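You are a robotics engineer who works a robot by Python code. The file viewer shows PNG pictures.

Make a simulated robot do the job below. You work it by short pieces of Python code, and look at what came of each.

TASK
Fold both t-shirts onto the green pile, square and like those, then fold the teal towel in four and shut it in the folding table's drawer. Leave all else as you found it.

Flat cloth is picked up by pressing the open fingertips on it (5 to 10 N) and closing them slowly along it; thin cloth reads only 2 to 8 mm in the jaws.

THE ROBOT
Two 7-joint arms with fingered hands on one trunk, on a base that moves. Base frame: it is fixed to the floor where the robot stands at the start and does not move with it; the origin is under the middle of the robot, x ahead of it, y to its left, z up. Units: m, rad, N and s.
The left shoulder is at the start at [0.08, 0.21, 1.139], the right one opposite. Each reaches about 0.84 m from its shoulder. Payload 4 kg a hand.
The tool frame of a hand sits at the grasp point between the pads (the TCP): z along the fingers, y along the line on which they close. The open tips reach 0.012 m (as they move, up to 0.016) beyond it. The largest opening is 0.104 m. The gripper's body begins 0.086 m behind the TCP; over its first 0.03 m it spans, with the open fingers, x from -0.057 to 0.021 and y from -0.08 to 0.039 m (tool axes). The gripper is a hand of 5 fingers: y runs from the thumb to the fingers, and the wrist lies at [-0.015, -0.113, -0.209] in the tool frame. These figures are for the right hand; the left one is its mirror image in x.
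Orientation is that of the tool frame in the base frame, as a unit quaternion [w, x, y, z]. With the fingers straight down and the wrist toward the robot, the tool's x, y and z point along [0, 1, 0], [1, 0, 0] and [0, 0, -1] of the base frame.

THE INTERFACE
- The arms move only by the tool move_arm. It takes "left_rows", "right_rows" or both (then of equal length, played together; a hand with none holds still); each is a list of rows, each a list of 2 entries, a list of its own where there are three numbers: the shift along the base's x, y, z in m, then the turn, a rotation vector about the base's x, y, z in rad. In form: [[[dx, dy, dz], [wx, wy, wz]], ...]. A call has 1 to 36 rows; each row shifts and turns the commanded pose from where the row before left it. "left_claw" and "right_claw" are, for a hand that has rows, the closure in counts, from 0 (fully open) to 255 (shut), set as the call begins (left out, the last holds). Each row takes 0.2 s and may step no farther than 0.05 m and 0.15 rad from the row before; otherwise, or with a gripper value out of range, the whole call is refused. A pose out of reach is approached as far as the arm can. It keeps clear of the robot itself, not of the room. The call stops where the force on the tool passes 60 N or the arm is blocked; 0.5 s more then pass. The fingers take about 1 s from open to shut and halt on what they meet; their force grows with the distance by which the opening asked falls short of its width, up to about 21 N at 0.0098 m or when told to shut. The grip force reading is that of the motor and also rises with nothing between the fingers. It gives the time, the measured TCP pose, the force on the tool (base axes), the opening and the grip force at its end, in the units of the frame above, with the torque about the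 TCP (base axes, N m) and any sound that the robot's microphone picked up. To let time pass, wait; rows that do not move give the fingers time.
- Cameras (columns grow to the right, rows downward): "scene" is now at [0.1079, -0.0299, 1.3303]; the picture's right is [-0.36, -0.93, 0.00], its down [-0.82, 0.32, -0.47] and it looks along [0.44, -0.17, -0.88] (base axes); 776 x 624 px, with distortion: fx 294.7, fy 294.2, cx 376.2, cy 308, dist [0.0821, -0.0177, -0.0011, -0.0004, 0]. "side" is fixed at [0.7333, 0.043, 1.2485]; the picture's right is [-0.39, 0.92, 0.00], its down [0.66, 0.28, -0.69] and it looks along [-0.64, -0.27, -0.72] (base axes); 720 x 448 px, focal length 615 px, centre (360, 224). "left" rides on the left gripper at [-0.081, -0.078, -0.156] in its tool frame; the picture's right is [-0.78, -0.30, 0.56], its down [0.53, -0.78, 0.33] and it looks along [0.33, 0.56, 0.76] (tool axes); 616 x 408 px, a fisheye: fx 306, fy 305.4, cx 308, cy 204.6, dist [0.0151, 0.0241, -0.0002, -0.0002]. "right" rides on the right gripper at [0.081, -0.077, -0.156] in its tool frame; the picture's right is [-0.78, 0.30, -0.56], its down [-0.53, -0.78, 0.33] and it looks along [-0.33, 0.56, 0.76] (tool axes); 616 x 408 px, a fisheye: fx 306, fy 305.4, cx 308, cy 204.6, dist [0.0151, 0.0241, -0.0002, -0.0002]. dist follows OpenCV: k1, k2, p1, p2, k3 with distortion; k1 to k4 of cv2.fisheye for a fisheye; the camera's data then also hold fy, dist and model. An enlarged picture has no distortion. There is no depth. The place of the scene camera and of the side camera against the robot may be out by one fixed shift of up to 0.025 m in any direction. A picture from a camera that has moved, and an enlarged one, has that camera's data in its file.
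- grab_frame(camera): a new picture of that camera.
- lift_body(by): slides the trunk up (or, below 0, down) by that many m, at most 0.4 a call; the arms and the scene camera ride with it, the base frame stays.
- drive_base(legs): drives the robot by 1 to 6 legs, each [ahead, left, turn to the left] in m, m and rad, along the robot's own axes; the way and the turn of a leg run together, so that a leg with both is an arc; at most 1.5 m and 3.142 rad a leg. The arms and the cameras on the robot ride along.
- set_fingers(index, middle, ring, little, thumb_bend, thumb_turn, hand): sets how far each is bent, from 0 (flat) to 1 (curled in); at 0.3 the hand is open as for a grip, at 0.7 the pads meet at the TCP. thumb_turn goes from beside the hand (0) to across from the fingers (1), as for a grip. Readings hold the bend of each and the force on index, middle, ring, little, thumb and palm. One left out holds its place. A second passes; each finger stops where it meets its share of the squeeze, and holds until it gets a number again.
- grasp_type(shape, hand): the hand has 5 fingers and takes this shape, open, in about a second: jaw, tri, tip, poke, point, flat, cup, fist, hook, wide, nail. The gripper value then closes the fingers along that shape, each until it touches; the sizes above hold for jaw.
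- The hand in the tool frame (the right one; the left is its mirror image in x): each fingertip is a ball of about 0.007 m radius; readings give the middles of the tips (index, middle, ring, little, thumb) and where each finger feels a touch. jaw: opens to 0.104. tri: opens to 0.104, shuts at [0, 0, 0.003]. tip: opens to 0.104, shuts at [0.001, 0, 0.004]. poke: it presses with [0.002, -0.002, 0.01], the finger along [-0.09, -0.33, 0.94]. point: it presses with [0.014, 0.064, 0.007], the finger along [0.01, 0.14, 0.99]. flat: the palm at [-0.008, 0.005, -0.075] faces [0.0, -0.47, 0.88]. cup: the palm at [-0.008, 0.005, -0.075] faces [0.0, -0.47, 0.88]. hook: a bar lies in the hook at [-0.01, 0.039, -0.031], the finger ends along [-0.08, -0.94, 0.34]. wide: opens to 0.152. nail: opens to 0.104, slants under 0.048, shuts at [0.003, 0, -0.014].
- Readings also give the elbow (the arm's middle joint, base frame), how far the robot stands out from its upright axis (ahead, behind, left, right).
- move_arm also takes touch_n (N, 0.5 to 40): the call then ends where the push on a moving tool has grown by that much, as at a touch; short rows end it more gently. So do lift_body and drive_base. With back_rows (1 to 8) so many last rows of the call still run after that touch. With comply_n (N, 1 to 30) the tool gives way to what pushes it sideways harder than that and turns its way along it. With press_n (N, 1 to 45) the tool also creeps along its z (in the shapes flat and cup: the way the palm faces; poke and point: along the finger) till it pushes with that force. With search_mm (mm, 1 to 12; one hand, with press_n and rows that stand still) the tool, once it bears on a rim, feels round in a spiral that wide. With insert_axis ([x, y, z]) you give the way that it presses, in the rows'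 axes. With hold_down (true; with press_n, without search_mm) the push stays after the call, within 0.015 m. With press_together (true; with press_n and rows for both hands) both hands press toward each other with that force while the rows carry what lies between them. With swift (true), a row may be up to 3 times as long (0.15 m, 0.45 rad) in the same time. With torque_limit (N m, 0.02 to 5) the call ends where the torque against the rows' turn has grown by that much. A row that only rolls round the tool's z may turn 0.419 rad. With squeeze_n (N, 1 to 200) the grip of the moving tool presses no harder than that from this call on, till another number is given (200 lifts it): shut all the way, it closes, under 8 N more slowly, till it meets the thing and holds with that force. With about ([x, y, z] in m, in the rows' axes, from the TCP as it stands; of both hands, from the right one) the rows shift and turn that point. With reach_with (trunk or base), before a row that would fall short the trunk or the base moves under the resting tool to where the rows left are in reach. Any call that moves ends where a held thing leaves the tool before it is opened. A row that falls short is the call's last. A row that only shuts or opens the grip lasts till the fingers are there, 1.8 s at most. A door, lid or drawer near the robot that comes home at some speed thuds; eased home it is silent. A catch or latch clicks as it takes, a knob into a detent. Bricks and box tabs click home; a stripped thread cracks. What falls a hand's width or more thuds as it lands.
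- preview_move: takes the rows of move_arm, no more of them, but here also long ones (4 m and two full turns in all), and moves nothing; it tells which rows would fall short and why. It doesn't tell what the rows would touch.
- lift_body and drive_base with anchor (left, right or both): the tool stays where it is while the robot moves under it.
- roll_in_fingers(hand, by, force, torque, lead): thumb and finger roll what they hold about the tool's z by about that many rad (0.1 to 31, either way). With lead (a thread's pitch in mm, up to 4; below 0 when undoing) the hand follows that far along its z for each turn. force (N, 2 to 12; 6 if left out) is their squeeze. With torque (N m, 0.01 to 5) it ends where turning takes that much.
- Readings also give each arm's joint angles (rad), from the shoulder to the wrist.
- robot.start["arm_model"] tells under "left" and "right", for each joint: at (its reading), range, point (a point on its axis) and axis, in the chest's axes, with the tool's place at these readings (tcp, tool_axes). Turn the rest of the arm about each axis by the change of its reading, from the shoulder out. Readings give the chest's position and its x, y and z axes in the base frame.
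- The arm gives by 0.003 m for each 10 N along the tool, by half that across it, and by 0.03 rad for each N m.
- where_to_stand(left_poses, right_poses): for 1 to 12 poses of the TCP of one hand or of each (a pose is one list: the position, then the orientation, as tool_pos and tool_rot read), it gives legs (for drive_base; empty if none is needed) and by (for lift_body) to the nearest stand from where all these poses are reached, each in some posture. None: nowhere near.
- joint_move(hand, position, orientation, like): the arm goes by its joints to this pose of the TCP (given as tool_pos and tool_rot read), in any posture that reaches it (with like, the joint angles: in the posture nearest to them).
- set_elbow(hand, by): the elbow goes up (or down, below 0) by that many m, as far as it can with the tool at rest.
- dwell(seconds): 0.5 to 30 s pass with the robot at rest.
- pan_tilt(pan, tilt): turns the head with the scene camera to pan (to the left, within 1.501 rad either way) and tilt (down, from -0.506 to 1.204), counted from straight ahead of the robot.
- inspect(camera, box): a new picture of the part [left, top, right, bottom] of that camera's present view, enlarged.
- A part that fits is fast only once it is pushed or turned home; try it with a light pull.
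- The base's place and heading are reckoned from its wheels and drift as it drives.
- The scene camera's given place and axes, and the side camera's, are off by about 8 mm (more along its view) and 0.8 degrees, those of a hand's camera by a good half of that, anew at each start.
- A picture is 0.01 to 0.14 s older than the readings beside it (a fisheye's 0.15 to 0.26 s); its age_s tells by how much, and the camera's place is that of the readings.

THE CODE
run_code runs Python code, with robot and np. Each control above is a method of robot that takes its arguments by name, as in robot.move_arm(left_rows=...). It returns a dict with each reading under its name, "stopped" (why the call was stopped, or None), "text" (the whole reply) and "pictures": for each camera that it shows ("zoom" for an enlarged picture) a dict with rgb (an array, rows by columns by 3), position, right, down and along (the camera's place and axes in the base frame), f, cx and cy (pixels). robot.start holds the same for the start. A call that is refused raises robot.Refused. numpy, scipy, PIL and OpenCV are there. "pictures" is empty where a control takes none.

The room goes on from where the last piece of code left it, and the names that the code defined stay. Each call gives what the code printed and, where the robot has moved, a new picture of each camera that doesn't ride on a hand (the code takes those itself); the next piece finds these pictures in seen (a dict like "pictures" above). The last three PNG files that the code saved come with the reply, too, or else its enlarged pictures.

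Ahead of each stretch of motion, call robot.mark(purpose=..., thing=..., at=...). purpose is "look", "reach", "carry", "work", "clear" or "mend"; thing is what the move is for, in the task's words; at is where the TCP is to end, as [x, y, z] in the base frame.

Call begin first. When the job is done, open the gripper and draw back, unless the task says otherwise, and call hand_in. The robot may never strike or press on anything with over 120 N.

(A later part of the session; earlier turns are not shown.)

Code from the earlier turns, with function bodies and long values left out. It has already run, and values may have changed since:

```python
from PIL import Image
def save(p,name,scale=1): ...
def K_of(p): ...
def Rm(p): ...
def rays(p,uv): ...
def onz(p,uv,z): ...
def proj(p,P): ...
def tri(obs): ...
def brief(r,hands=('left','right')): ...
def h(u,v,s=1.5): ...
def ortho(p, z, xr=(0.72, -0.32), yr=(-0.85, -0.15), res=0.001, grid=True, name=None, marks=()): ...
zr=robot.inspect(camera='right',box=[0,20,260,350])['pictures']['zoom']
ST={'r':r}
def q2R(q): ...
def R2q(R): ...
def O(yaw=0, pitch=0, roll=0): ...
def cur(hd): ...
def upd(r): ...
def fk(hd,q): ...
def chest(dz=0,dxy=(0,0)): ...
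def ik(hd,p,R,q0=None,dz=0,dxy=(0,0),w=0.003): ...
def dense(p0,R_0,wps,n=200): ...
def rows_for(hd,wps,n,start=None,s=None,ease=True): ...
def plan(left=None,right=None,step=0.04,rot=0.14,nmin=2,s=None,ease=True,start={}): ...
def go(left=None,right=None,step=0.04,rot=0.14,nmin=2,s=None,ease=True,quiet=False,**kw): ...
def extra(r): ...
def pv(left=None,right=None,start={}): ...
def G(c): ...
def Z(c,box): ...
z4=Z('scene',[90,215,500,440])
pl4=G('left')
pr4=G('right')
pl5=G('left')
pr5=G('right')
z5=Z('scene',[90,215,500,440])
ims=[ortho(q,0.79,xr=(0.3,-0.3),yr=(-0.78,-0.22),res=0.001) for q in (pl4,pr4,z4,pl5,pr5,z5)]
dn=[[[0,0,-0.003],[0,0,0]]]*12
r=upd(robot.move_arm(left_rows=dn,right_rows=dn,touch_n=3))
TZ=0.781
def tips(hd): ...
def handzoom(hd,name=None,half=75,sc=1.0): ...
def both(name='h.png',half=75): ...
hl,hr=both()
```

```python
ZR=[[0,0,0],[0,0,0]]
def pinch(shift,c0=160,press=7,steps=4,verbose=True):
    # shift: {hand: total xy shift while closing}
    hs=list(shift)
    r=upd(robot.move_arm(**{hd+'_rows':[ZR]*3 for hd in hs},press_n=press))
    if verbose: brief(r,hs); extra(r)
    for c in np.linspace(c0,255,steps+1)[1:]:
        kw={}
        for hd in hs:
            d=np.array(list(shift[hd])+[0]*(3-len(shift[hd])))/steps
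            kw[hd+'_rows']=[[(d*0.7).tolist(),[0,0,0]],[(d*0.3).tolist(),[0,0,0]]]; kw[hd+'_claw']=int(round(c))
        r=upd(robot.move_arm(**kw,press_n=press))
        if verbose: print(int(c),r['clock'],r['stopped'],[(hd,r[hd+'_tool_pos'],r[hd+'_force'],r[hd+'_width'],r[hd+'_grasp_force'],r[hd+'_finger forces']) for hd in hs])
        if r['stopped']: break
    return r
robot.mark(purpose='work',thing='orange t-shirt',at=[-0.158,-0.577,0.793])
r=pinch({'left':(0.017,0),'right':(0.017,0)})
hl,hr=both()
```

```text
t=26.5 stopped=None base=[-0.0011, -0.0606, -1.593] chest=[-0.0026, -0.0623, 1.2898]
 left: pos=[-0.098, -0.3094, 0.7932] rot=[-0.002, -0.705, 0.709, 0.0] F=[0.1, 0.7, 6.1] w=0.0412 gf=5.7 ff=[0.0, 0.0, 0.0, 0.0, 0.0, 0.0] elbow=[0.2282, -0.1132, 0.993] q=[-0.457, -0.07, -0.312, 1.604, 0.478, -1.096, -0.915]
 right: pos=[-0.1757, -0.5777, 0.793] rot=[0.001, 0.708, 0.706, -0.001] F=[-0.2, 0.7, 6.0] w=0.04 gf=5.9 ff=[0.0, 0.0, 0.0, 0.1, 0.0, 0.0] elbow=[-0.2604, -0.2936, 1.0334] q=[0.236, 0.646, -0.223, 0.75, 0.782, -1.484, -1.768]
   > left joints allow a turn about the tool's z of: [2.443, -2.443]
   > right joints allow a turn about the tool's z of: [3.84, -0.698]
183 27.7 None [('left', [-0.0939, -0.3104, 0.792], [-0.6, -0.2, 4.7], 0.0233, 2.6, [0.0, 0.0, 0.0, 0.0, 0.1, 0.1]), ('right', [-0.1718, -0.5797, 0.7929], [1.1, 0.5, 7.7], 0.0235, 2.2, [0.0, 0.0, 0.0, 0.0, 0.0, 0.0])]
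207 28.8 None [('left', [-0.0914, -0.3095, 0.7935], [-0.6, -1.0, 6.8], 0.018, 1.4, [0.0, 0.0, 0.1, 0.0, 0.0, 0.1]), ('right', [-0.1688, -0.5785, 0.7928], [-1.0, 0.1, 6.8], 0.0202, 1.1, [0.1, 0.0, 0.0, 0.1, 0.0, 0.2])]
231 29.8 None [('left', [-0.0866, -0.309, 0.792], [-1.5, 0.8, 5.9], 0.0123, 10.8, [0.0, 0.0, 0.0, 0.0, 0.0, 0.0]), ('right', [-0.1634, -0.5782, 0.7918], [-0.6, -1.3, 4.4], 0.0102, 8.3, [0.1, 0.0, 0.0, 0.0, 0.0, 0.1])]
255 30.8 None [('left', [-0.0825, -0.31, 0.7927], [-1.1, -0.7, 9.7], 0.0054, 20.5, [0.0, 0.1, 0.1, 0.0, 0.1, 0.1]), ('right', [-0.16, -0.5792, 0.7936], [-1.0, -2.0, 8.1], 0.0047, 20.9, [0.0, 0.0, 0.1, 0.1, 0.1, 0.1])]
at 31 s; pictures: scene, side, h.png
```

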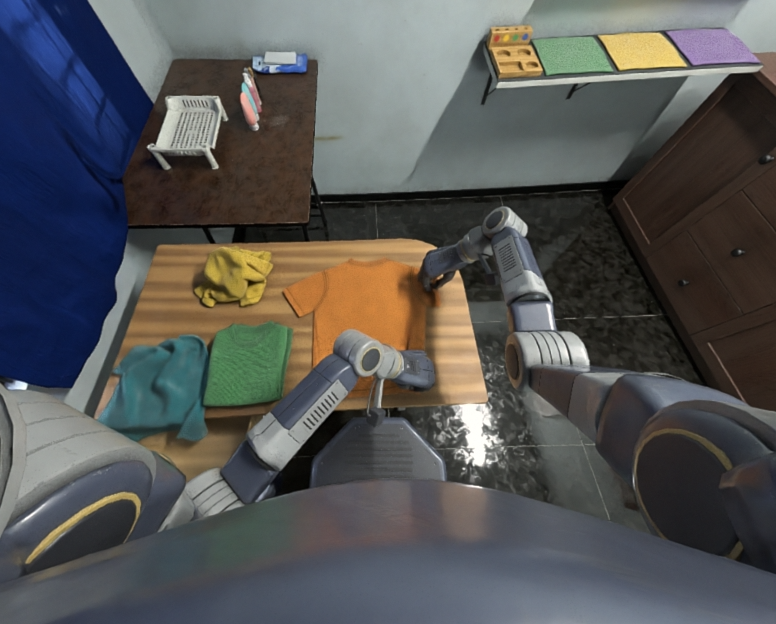

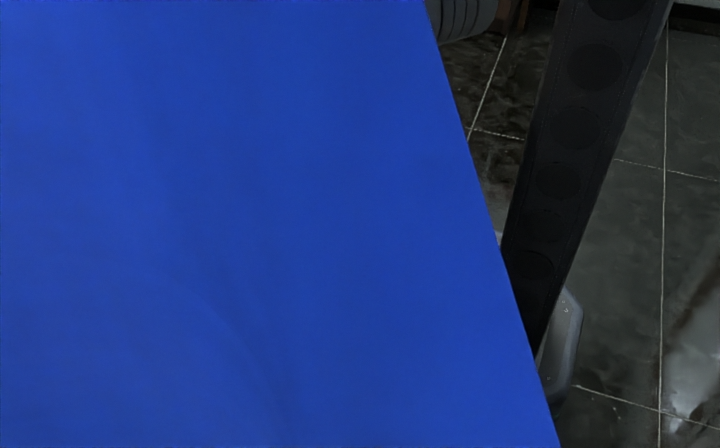

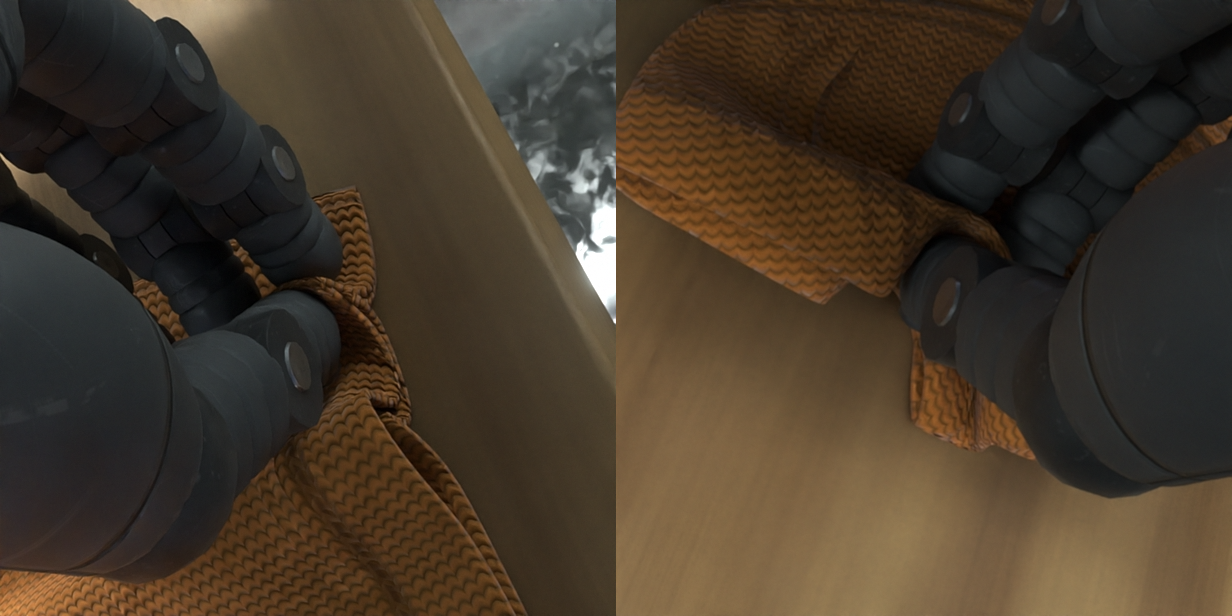

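```python
def top(name='t.png',z=None,xr=(0.40,-0.28),yr=(-0.78,-0.22),res=0.0007,marks=()):
    z=TZ+0.003 if z is None else z
    s=G('scene'); c=proj(s,[(x,y,z) for x in xr for y in yr]); 
    box=[max(0,c[:,0].min()-4),max(0,c[:,1].min()-4),min(776,c[:,0].max()+4),min(624,c[:,1].max()+4)]
    q=Z('scene',box); ortho(q,z,xr,yr,res,name=name,marks=marks); return q
q=top()
ortho(z5,TZ+0.003,(0.40,-0.28),(-0.78,-0.22),0.0007,name='a.png');
save(G('right'),'r.png',1.5)
```

```text
at 31 s; pictures: t.png, a.png, r.png
```

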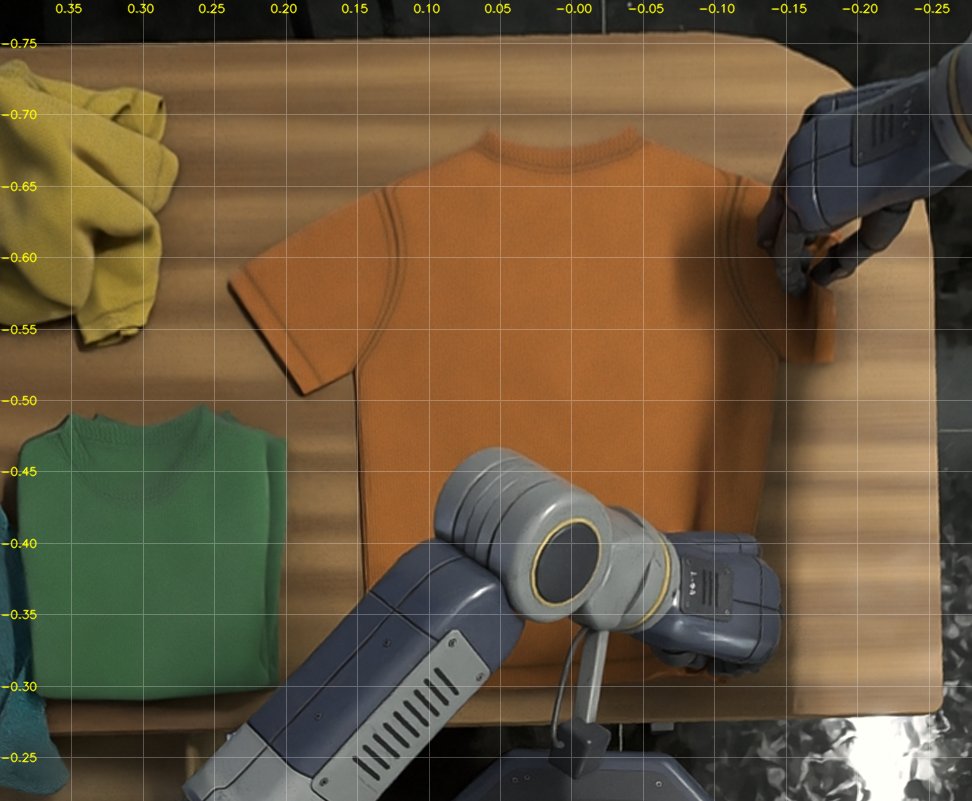

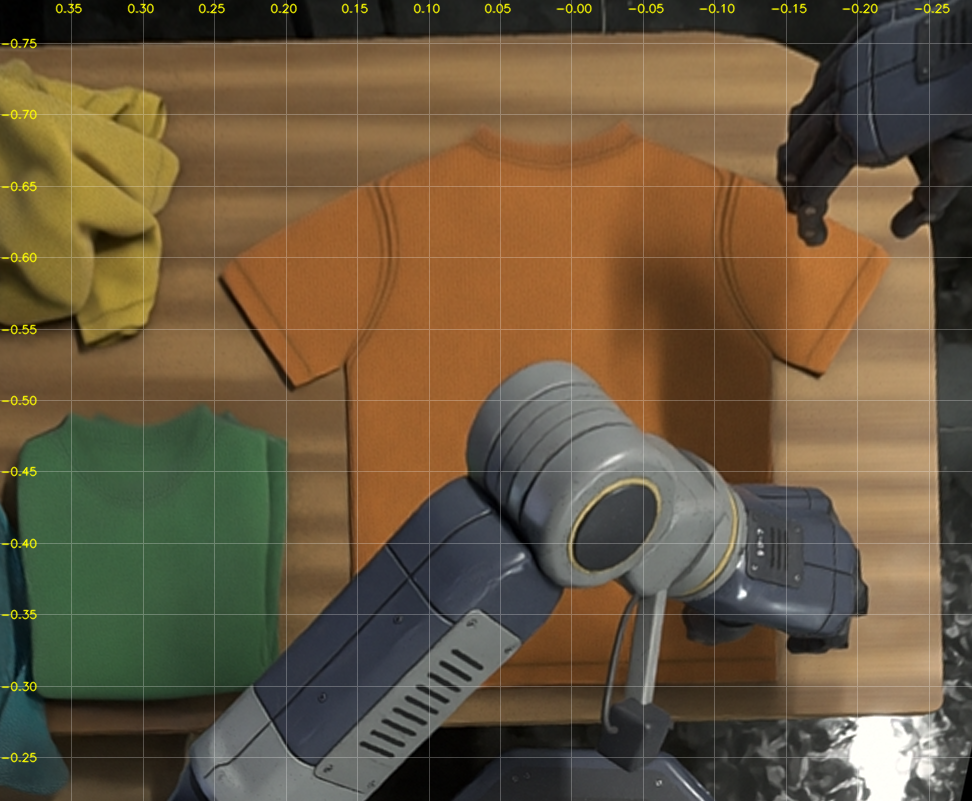

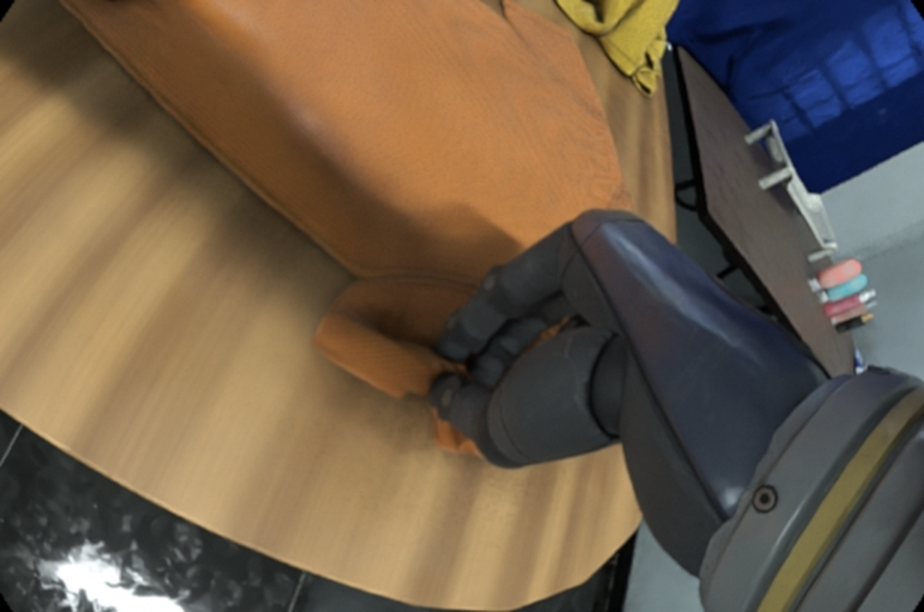

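```python
robot.mark(purpose='work',thing='orange t-shirt',at=[0.024,-0.577,0.812])
Rr=[((-0.135,-0.578,0.832),O(90,-5)),((-0.07,-0.577,0.858),O(90,-15)),((-0.005,-0.577,0.842),O(90,-26)),((0.024,-0.577,0.812),O(90,-32))]
L=[((-0.080,-0.31,0.808),O(-90,5)),((-0.068,-0.31,0.82),O(-90,16)),((-0.053,-0.31,0.818),O(-90,28)),((-0.043,-0.31,0.812),O(-90,35))]
pv(L,Rr)
r=go(L,Rr,step=0.02,s=[0,.2,.5,.8,1])
hl,hr=both(half=110); q=top()
```

```text
every row is in reach
left fingertips at the last pose, as now bent (base frame): [[-0.051, -0.303, 0.809], [-0.049, -0.321, 0.809], [-0.045, -0.337, 0.809], [-0.039, -0.353, 0.821], [-0.039, -0.309, 0.804]]
right fingertips at the last pose, as now bent (base frame): [[0.03, -0.568, 0.799], [0.03, -0.585, 0.801], [0.029, -0.602, 0.805], [0.037, -0.617, 0.815], [0.02, -0.574, 0.809]]
rows 16
t=35.6 stopped=None base=[-0.0012, -0.0606, -1.593] chest=[-0.0004, -0.0632, 1.29]
 left: pos=[-0.0408, -0.3101, 0.8063] rot=[0.209, 0.676, -0.674, -0.211] F=[-0.3, -0.3, 0.1] w=0.0015 gf=20.5 ff=[0.0, 0.0, 0.1, 0.1, 0.0, 0.1] elbow=[0.2343, -0.0471, 1.006] q=[-0.234, -0.293, 0.038, 1.484, 1.351, -1.257, -1.878]
 right: pos=[0.0253, -0.5745, 0.8054] rot=[-0.194, 0.679, 0.681, -0.194] F=[-0.2, 0.3, 0.0] w=0.0015 gf=21.0 ff=[0.0, 0.1, 0.0, 0.0, 0.0, 0.0] elbow=[-0.1353, -0.3465, 1.0906] q=[-0.417, 0.909, -0.459, 0.483, 0.442, -1.304, -0.986]
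   > left joints allow a turn about the tool's z of: [1.92, -1.396]
   > right joints allow a turn about the tool's z of: [1.92, -0.175]
at 36 s; pictures: scene, side, h.png, t.png
```

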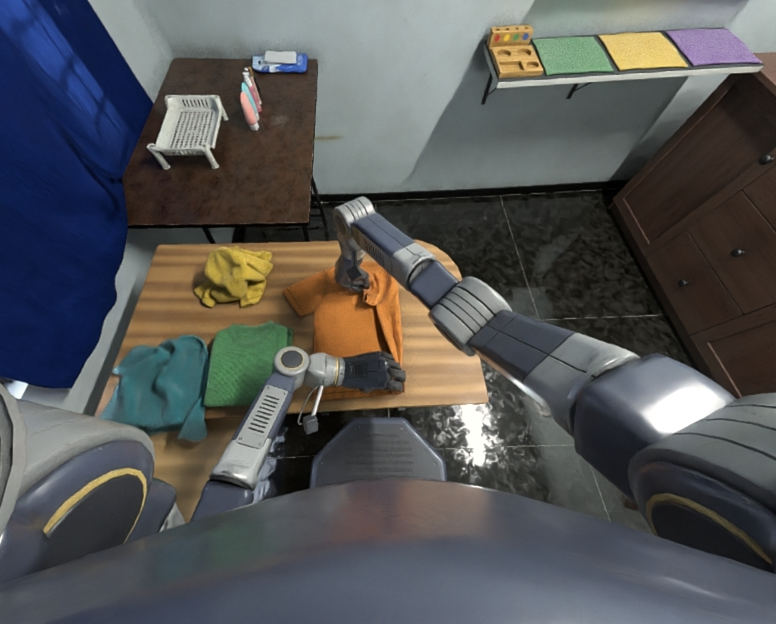

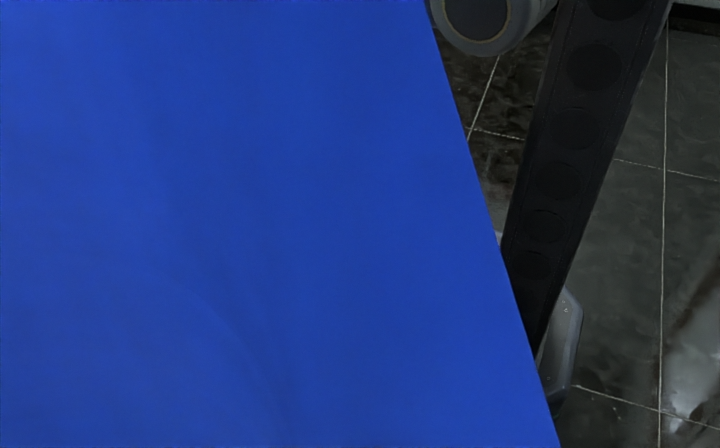

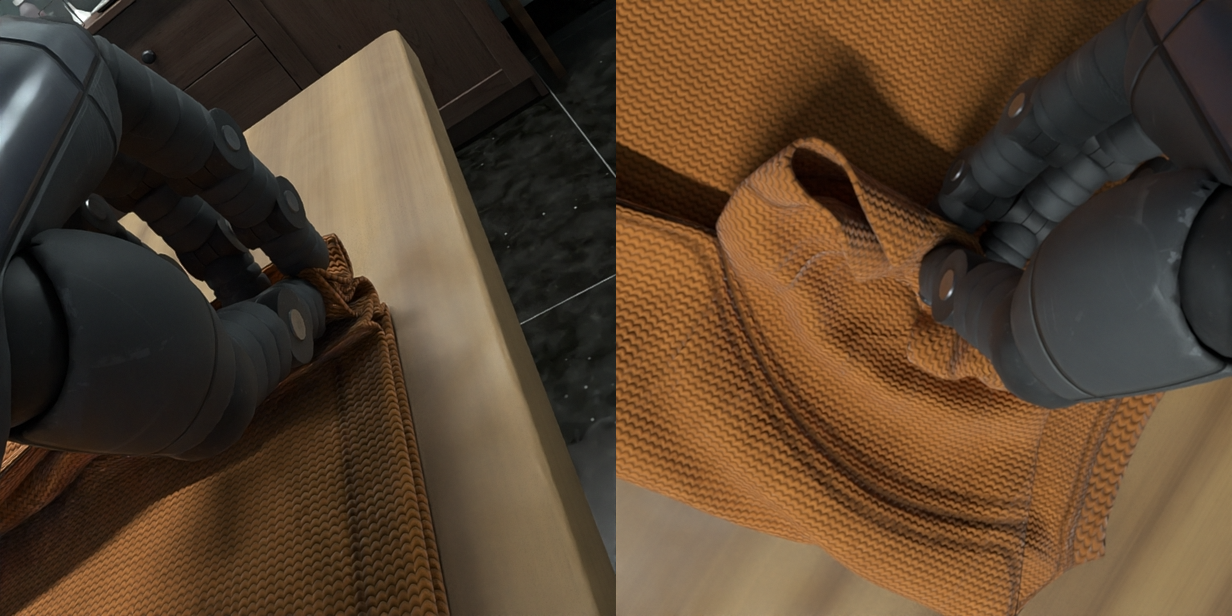

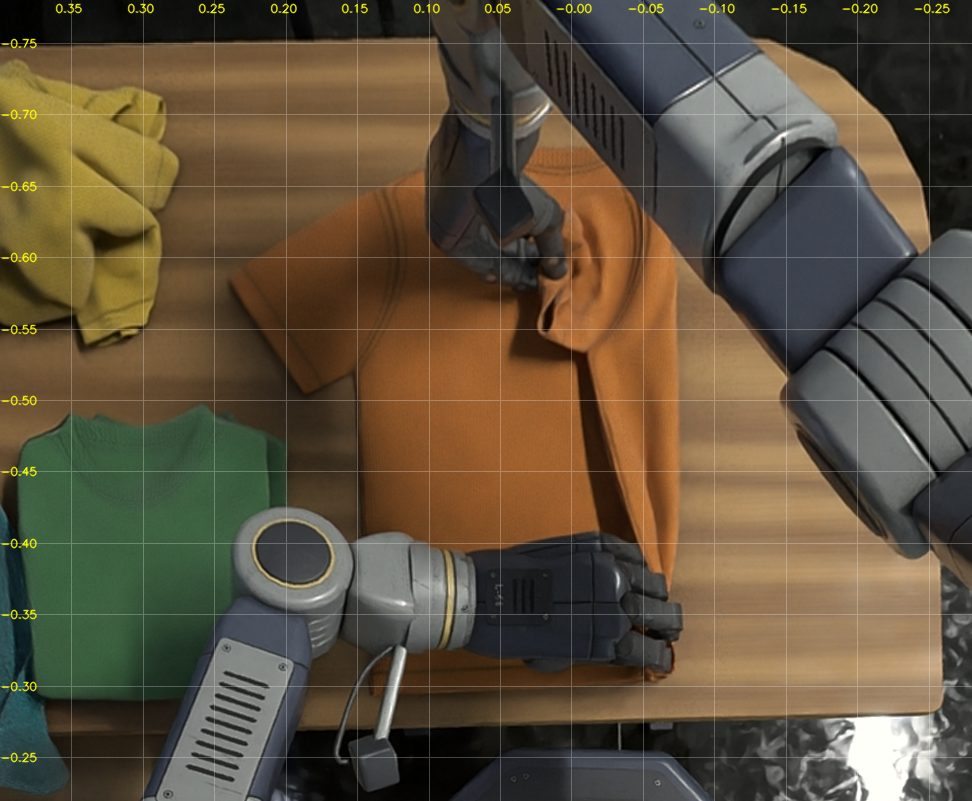

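```python
robot.mark(purpose='clear',thing='orange t-shirt',at=[0.06,-0.576,0.822])
r=go([((-0.008,-0.31,0.818),O(-90,30))],[((0.06,-0.576,0.822),O(90,-25))],step=0.01,left_claw=160,right_claw=160)
hl,hr=both(half=110); q=top()
```

```text
rows 5
t=37.2 stopped=None base=[-0.0012, -0.0606, -1.593] chest=[-0.0002, -0.0632, 1.29]
 left: pos=[-0.008, -0.3084, 0.8199] rot=[0.182, 0.683, -0.683, -0.184] F=[-0.1, 0.2, 0.2] w=0.0379 gf=0.2 ff=[0.0, 0.0, 0.1, 0.0, 0.1, 0.1] elbow=[0.2327, -0.0322, 1.0111] q=[-0.227, -0.33, 0.117, 1.602, 1.253, -1.342, -1.798]
 right: pos=[0.0585, -0.5776, 0.8221] rot=[-0.157, 0.689, 0.691, -0.155] F=[0.3, -0.1, -0.4] w=0.0392 gf=0.0 ff=[0.1, 0.0, 0.0, 0.1, 0.1, 0.1] elbow=[-0.1312, -0.349, 1.0931] q=[-0.435, 0.925, -0.408, 0.506, 0.503, -1.288, -1.005]
   > left joints allow a turn about the tool's z of: [1.92, -1.396]
   > right joints allow a turn about the tool's z of: [2.094, -0.175]
at 37 s; pictures: scene, side, h.png, t.png
```

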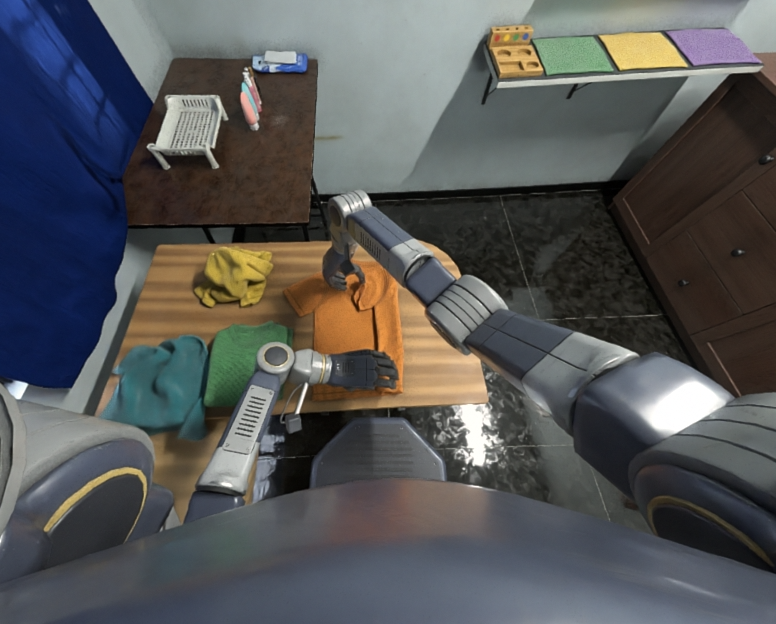

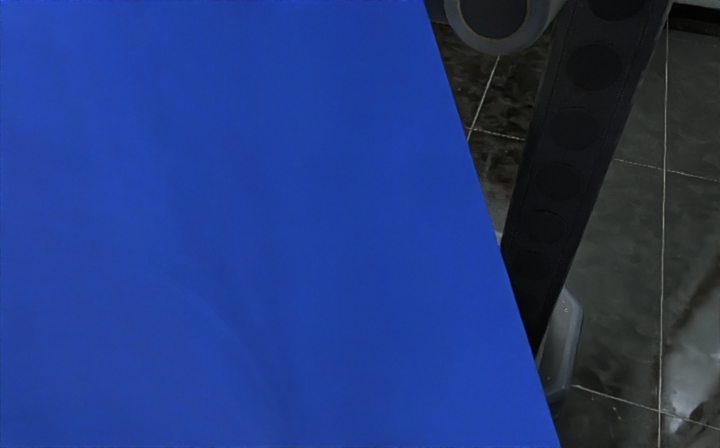

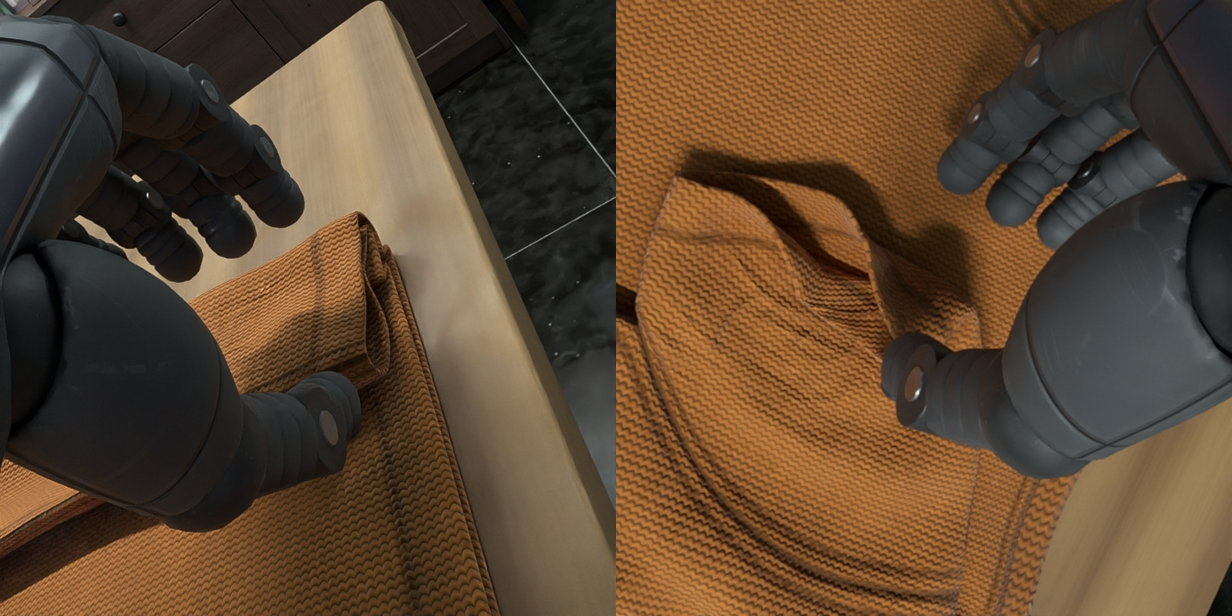

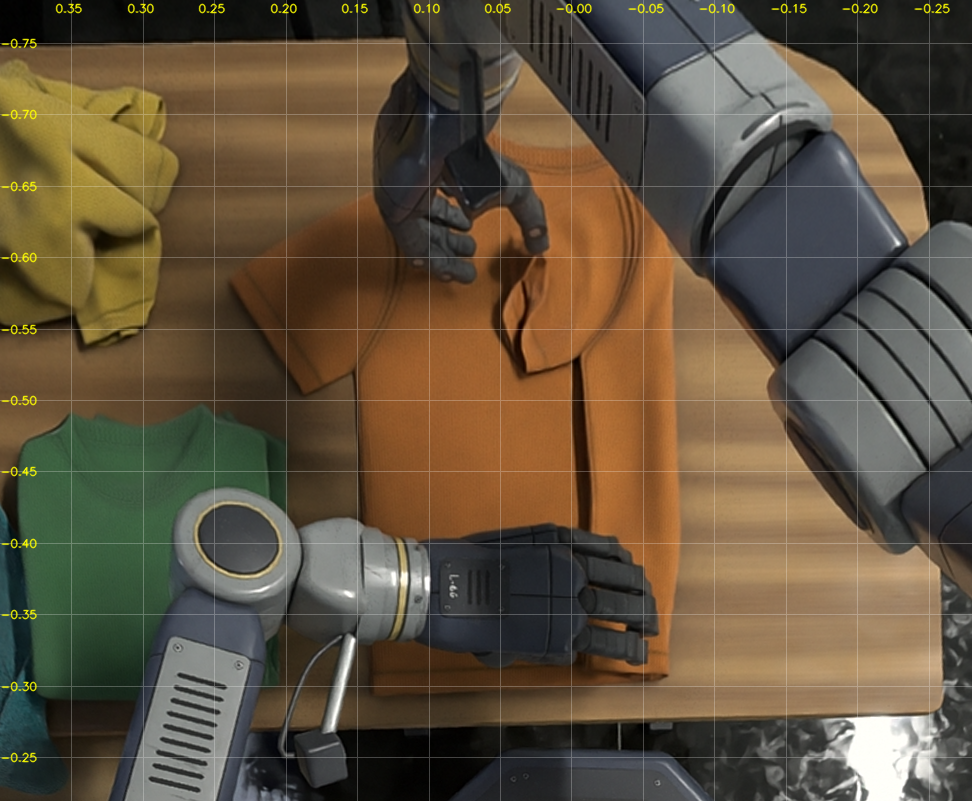

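```python
print(tips('right').round(3))
s=G('scene'); c=proj(s,[(0.02,-0.58,0.79)])[0]; save(Z('scene',[c[0]-40,c[1]-35,c[0]+40,c[1]+35]),'a.png')
save(G('right'),'r.png',1.5)
```

```text
[[ 0.081 -0.571  0.807]
 [ 0.081 -0.588  0.807]
 [ 0.082 -0.605  0.809]
 [ 0.09  -0.621  0.821]
 [ 0.032 -0.578  0.831]]
at 37 s; pictures: a.png, r.png
```

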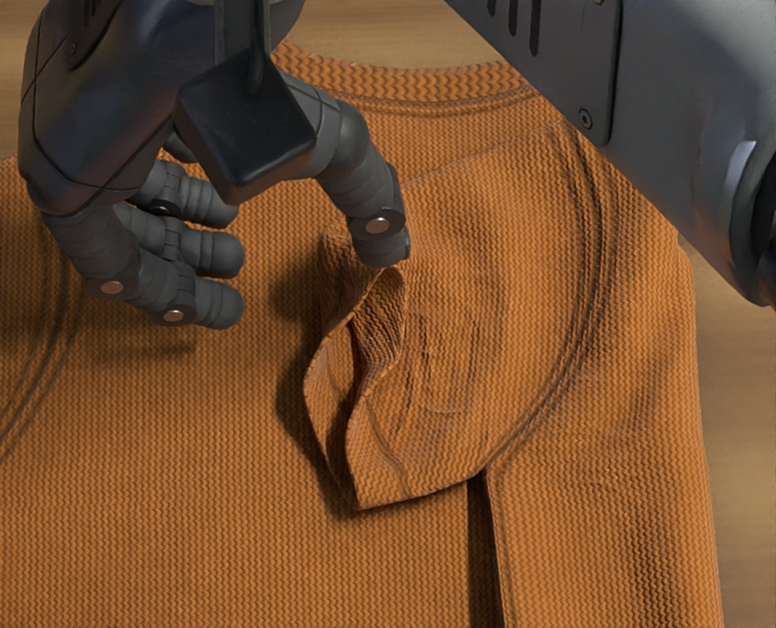

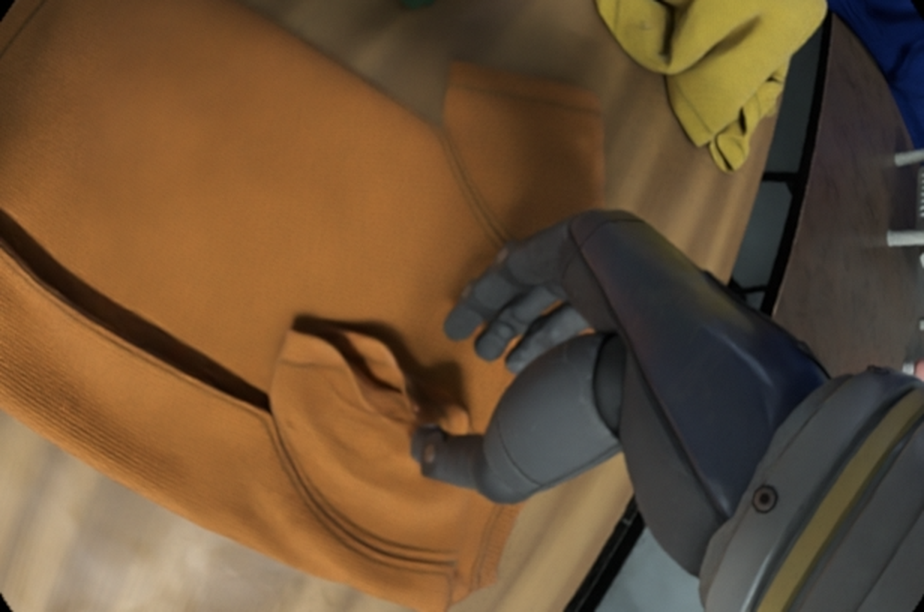

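```python
robot.mark(purpose='work',thing='orange t-shirt',at=[0.115,-0.578,0.808])
r=go(None,[((0.085,-0.578,0.811),O(90,-10)),((0.118,-0.578,0.807),O(90,0))],step=0.015)
robot.mark(purpose='reach',thing='orange t-shirt',at=[0.07,-0.33,0.87])
L=[((0.05,-0.31,0.87),O(-90,22)),((0.19,-0.37,0.90),O(-90,10)),((0.24,-0.48,0.895),O(-90,0)),((0.215,-0.57,0.86),O(-90,0))]
Rr=[((0.11,-0.57,0.85),O(90)),((0.04,-0.52,0.875),O(90)),((0.03,-0.41,0.875),O(90)),((0.085,-0.32,0.86),O(90))]
pv(L,Rr)
r=go(L,Rr,s=[0,.2,.5,.75,1])
q=top(); pl_,pr_=G('left'),G('right')
ims=[ortho(q_,TZ+.004,xr=(0.3,-0.15),yr=(-0.75,-0.22),res=0.0008) for q_ in (pl_,pr_)]
Image.fromarray(np.hstack(ims)).save('b.png')
```

```text
rows 6
t=39.0 stopped=None base=[-0.0012, -0.0606, -1.593] chest=[-0.0001, -0.0632, 1.29]
 right: pos=[0.1207, -0.5759, 0.8077] rot=[0.0, 0.707, 0.707, 0.002] F=[-0.2, 0.0, 1.0] w=0.0392 gf=0.1 ff=[0.0, 0.1, 0.0, 0.0, 0.0, 0.0] elbow=[-0.137, -0.334, 1.0757] q=[-0.417, 0.84, -0.208, 0.482, 0.812, -1.07, -1.328]
   > right joints allow a turn about the tool's z of: [2.269, -0.175]
left hand would fall short: row 4, 5 (row 4: joint 1 at its end (1 is at the shoulder); short by 0.016 m and 0.017 rad; another posture of the arm reaches the last pose; with reach_with the robot looks for a place from which the rows are in reach)
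left fingertips at the last pose, as now bent (base frame): [[0.188, -0.566, 0.855], [0.188, -0.583, 0.855], [0.188, -0.6, 0.859], [0.186, -0.615, 0.871], [0.242, -0.572, 0.856]]
right fingertips at the last pose, as now bent (base frame): [[0.11, -0.315, 0.857], [0.11, -0.332, 0.857], [0.11, -0.348, 0.86], [0.112, -0.364, 0.874], [0.055, -0.321, 0.857]]
rows 18
t=43.3 stopped=None base=[-0.0012, -0.0606, -1.593] chest=[-0.0007, -0.0628, 1.2901]
 left: pos=[0.2396, -0.4754, 0.8942] rot=[-0.006, -0.706, 0.708, 0.005] F=[0.4, -0.2, -0.1] w=0.0379 gf=0.0 ff=[0.0, 0.1, 0.0, 0.0, 0.0, 0.1] elbow=[0.4354, -0.199, 1.102] q=[-1.855, -0.892, 1.6, 1.475, 1.543, -1.407, -1.426]
 right: pos=[0.0294, -0.4043, 0.8758] rot=[-0.001, 0.708, 0.707, 0.001] F=[0.0, -0.1, -0.1] w=0.0392 gf=0.0 ff=[0.0, 0.0, 0.0, 0.0, 0.1, 0.0] elbow=[-0.2151, -0.1613, 0.9932] q=[-0.208, 0.15, -0.272, 1.681, 0.613, -1.508, -1.047]
   > left hand out of reach, approached as far as the arm can: row 13 (row 13: joint 1 at its end (1 is at the shoulder); short by 0.014 m and 0.017 rad)
   > left joints allow a turn about the tool's z of: [0.0, -5.411]
   > right joints allow a turn about the tool's z of: [2.443, -2.793]
at 43 s; pictures: scene, side, t.png, b.png
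```

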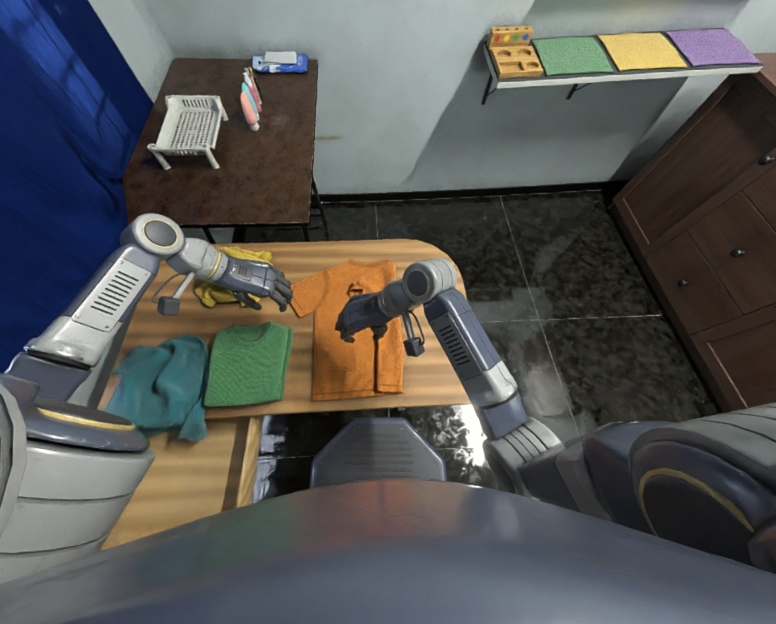

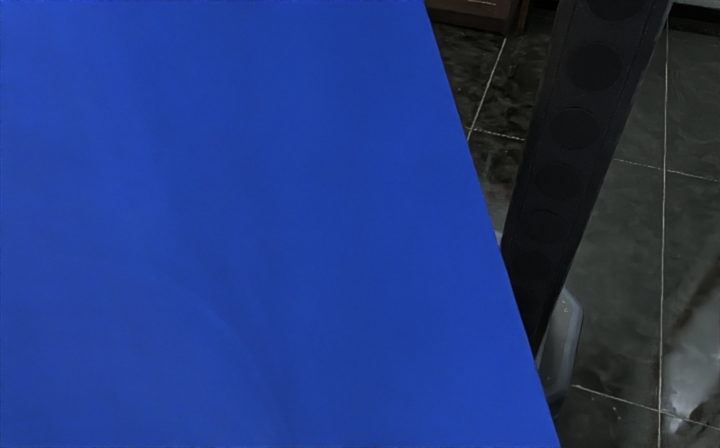

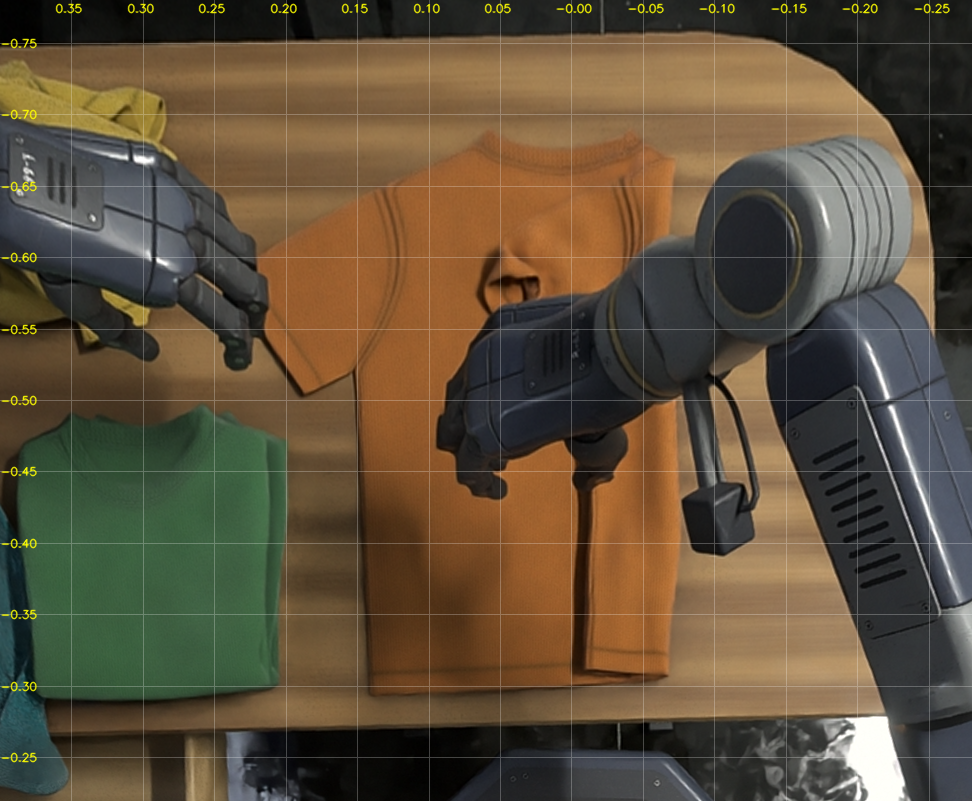

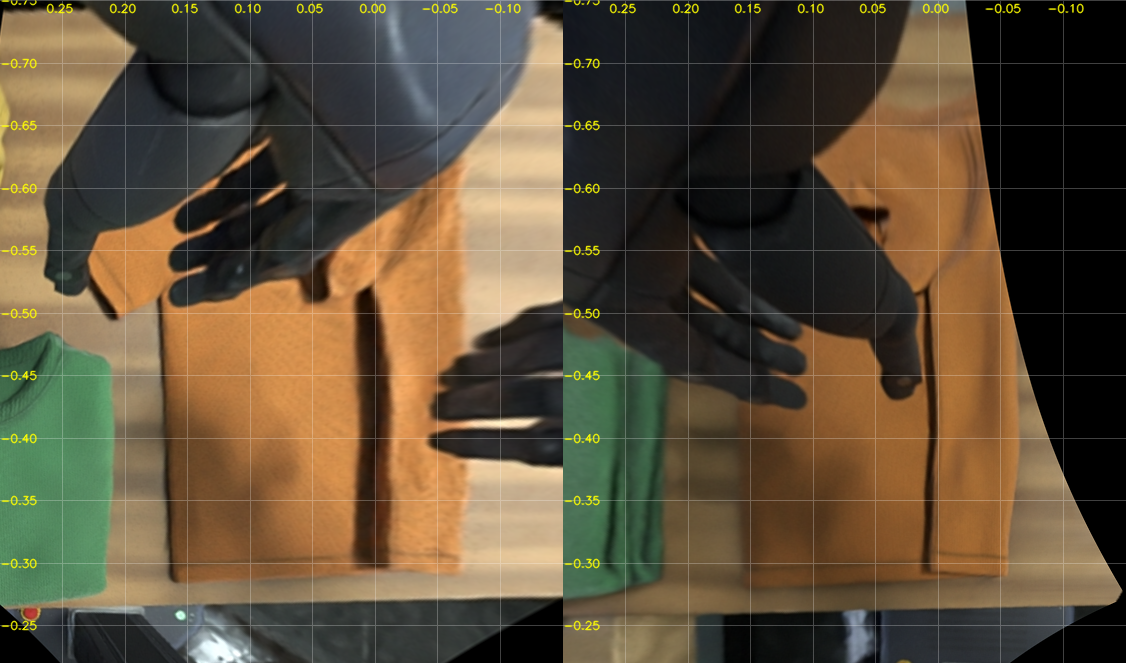

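```python
def jpath(hd,q1,n=11):
    q0=np.array(ST['r'][hd+'_joint angles']); c,A=chest()
    for t in np.linspace(0,1,n):
        p,R,pts=fk(hd,q0+(q1-q0)*t); print('   ',round(t,1),(A@p+c).round(3),'elbow',(A@pts[3]+c).round(2),'z',(A@R[:,2]).round(2))
tgt=(0.215,-0.57,0.90)
for q0 in ([0.1,0.7,0.2,1.0,0.7,-1.6,-1.5],[-0.3,0.7,0.6,1.0,0.9,-1.6,-1.5],[-0.6,0.7,0.9,1.0,0.4,-1.6,-1.5]):
    q,e,el,wr=ik('left',tgt,O(-90),q0=np.array(q0)); print(q.round(2),e,el.round(2)); jpath('left',q,6)
print(ST['r']['left_joint angles'])
s=G('scene'); c=proj(s,[(0.02,-0.58,0.79)])[0]; save(Z('scene',[c[0]-30,c[1]-25,c[0]+30,c[1]+25]),'a.png')
c=proj(pr_,[(0.04,-0.58,0.79)])[0]; save(Z('right',[c[0]-60,c[1]-50,c[0]+60,c[1]+50]),'b.png')
```

```text
[ 0.24  0.64  0.09  1.11  0.59 -1.89 -1.71] 1.703939288905776e-05 [ 0.24 -0.31  1.04]
    0.0 [ 0.239 -0.473  0.894] elbow [ 0.44 -0.2   1.1 ] z [-0.01 -0.   -1.  ]
    0.2 [ 0.219 -0.339  0.787] elbow [ 0.37 -0.11  1.04] z [-0.12  0.29 -0.95]
    0.4 [ 0.116 -0.29   0.759] elbow [ 0.28 -0.08  1.  ] z [-0.28  0.39 -0.88]
    0.6 [ 0.041 -0.35   0.784] elbow [ 0.2  -0.13  0.99] z [-0.36  0.33 -0.87]
    0.8 [ 0.067 -0.47   0.834] elbow [ 0.18 -0.22  1.  ] z [-0.29  0.16 -0.94]
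    1.0 [ 0.215 -0.57   0.9  ] elbow [ 0.24 -0.31  1.04] z [-0.  0. -1.]
[ 0.1   0.66  0.34  1.11  0.42 -1.93 -1.79] 2.7802425995556676e-05 [ 0.21 -0.32  1.04]
    0.0 [ 0.239 -0.473  0.894] elbow [ 0.44 -0.2   1.1 ] z [-0.01 -0.   -1.  ]
    0.2 [ 0.228 -0.35   0.789] elbow [ 0.37 -0.11  1.04] z [-0.09  0.26 -0.96]
    0.4 [ 0.138 -0.3    0.754] elbow [ 0.28 -0.09  1.  ] z [-0.22  0.36 -0.91]
    0.6 [ 0.066 -0.353  0.772] elbow [ 0.2  -0.14  0.99] z [-0.3   0.31 -0.9 ]
    0.8 [ 0.083 -0.467  0.823] elbow [ 0.17 -0.23  1.  ] z [-0.24  0.16 -0.96]
    1.0 [ 0.215 -0.57   0.9  ] elbow [ 0.21 -0.32  1.04] z [-0. -0. -1.]
[-0.08  0.73  0.71  1.11  0.15 -1.97 -1.93] 3.865519496546987e-05 [ 0.17 -0.33  1.06]
    0.0 [ 0.239 -0.473  0.894] elbow [ 0.44 -0.2   1.1 ] z [-0.01 -0.   -1.  ]
    0.2 [ 0.239 -0.367  0.79 ] elbow [ 0.37 -0.12  1.04] z [-0.05  0.21 -0.98]
    0.4 [ 0.165 -0.319  0.747] elbow [ 0.27 -0.1   1.  ] z [-0.14  0.31 -0.94]
    0.6 [ 0.097 -0.363  0.758] elbow [ 0.18 -0.14  0.99] z [-0.21  0.27 -0.94]
    0.8 [ 0.105 -0.468  0.811] elbow [ 0.15 -0.23  1.01] z [-0.18  0.15 -0.97]
    1.0 [ 0.215 -0.57   0.9  ] elbow [ 0.17 -0.33  1.06] z [ 0. -0. -1.]
[-1.855, -0.892, 1.6, 1.475, 1.543, -1.407, -1.426]
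at 43 s; pictures: a.png, b.png
```

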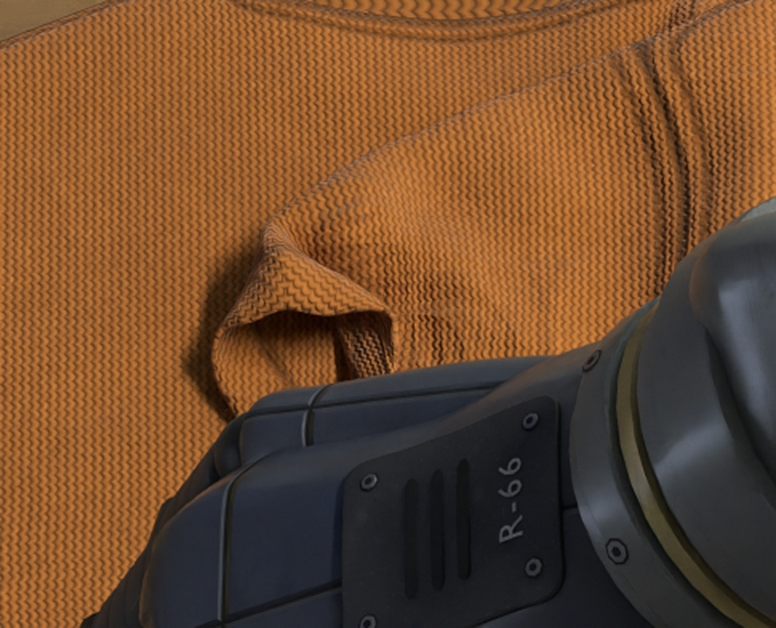

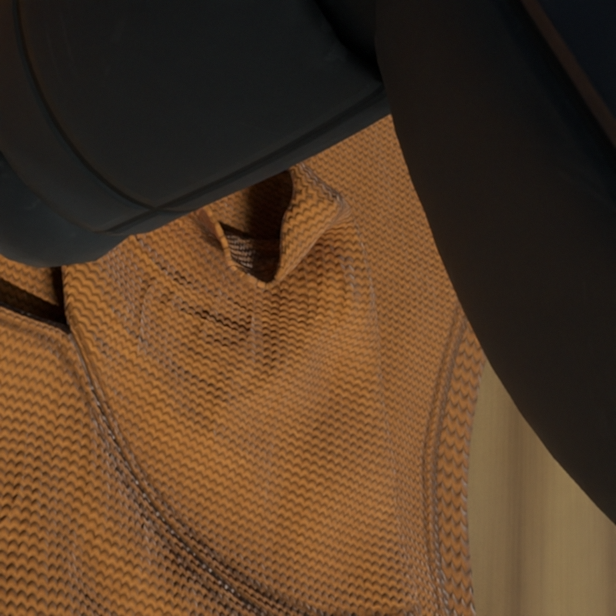

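```python
def safe(left=None,right=None):
    pl_=plan(left,right,0.1,0.3,ease=False); r=robot.preview_move(**pl_); ok=r['text'].startswith('every row is in reach')
    if not ok: print('PREVIEW:',r['text'][:700])
    return ok
robot.mark(purpose='mend',thing='orange t-shirt',at=[0.075,-0.572,0.802])
L=[((0.235,-0.46,0.94),O(-90)),((0.23,-0.45,0.975),O(-90)),((0.23,-0.445,0.99),O(-90))]
Rr=[((0.0,-0.50,0.862),O(90)),((-0.015,-0.565,0.83),O(90)),((-0.003,-0.572,0.806),O(90))]
if safe(L,Rr):
    r=go(L,Rr,s=[0,.5,.8,1],step=0.03,right_claw=215)
    r=go(None,[((0.03,-0.572,0.8025),O(90)),((0.095,-0.572,0.801),O(90))],step=0.012)
    hr=handzoom('right','h.png',110); q=top()
```

```text
rows 12
t=46.2 stopped=None base=[-0.0012, -0.0606, -1.593] chest=[0.0002, -0.0639, 1.2889]
 left: pos=[0.2289, -0.4434, 0.9909] rot=[-0.001, -0.706, 0.708, -0.001] F=[0.5, 0.1, -0.4] w=0.0379 gf=0.0 ff=[0.0, 0.0, 0.0, 0.0, 0.1, 0.1] elbow=[0.4459, -0.1854, 1.1162] q=[-1.798, -0.965, 1.74, 1.77, 1.597, -1.585, -1.169]
 right: pos=[-0.0035, -0.572, 0.8049] rot=[0.003, 0.708, 0.706, -0.001] F=[0.1, 0.0, -0.2] w=0.0163 gf=0.2 ff=[0.1, 0.0, 0.0, 0.1, 0.0, 0.0] elbow=[-0.1987, -0.2948, 1.0352] q=[-0.147, 0.621, -0.187, 0.827, 0.756, -1.304, -1.443]
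   > left joints allow a turn about the tool's z of: [0.175, -2.094]
   > right joints allow a turn about the tool's z of: [3.142, -0.698]
rows 11
t=49.0 stopped=None base=[-0.0012, -0.0606, -1.593] chest=[0.0005, -0.064, 1.2889]
 right: pos=[0.0945, -0.5718, 0.801] rot=[0.0, 0.706, 0.708, -0.001] F=[0.7, 0.6, -0.5] w=0.0163 gf=0.0 ff=[0.0, 0.0, 0.0, 0.0, 0.1, 0.1] elbow=[-0.1523, -0.3183, 1.0598] q=[-0.368, 0.763, -0.194, 0.592, 0.782, -1.121, -1.344]
   > right joints allow a turn about the tool's z of: [1.92, -0.349]
at 49 s; pictures: scene, side, h.png, t.png
```

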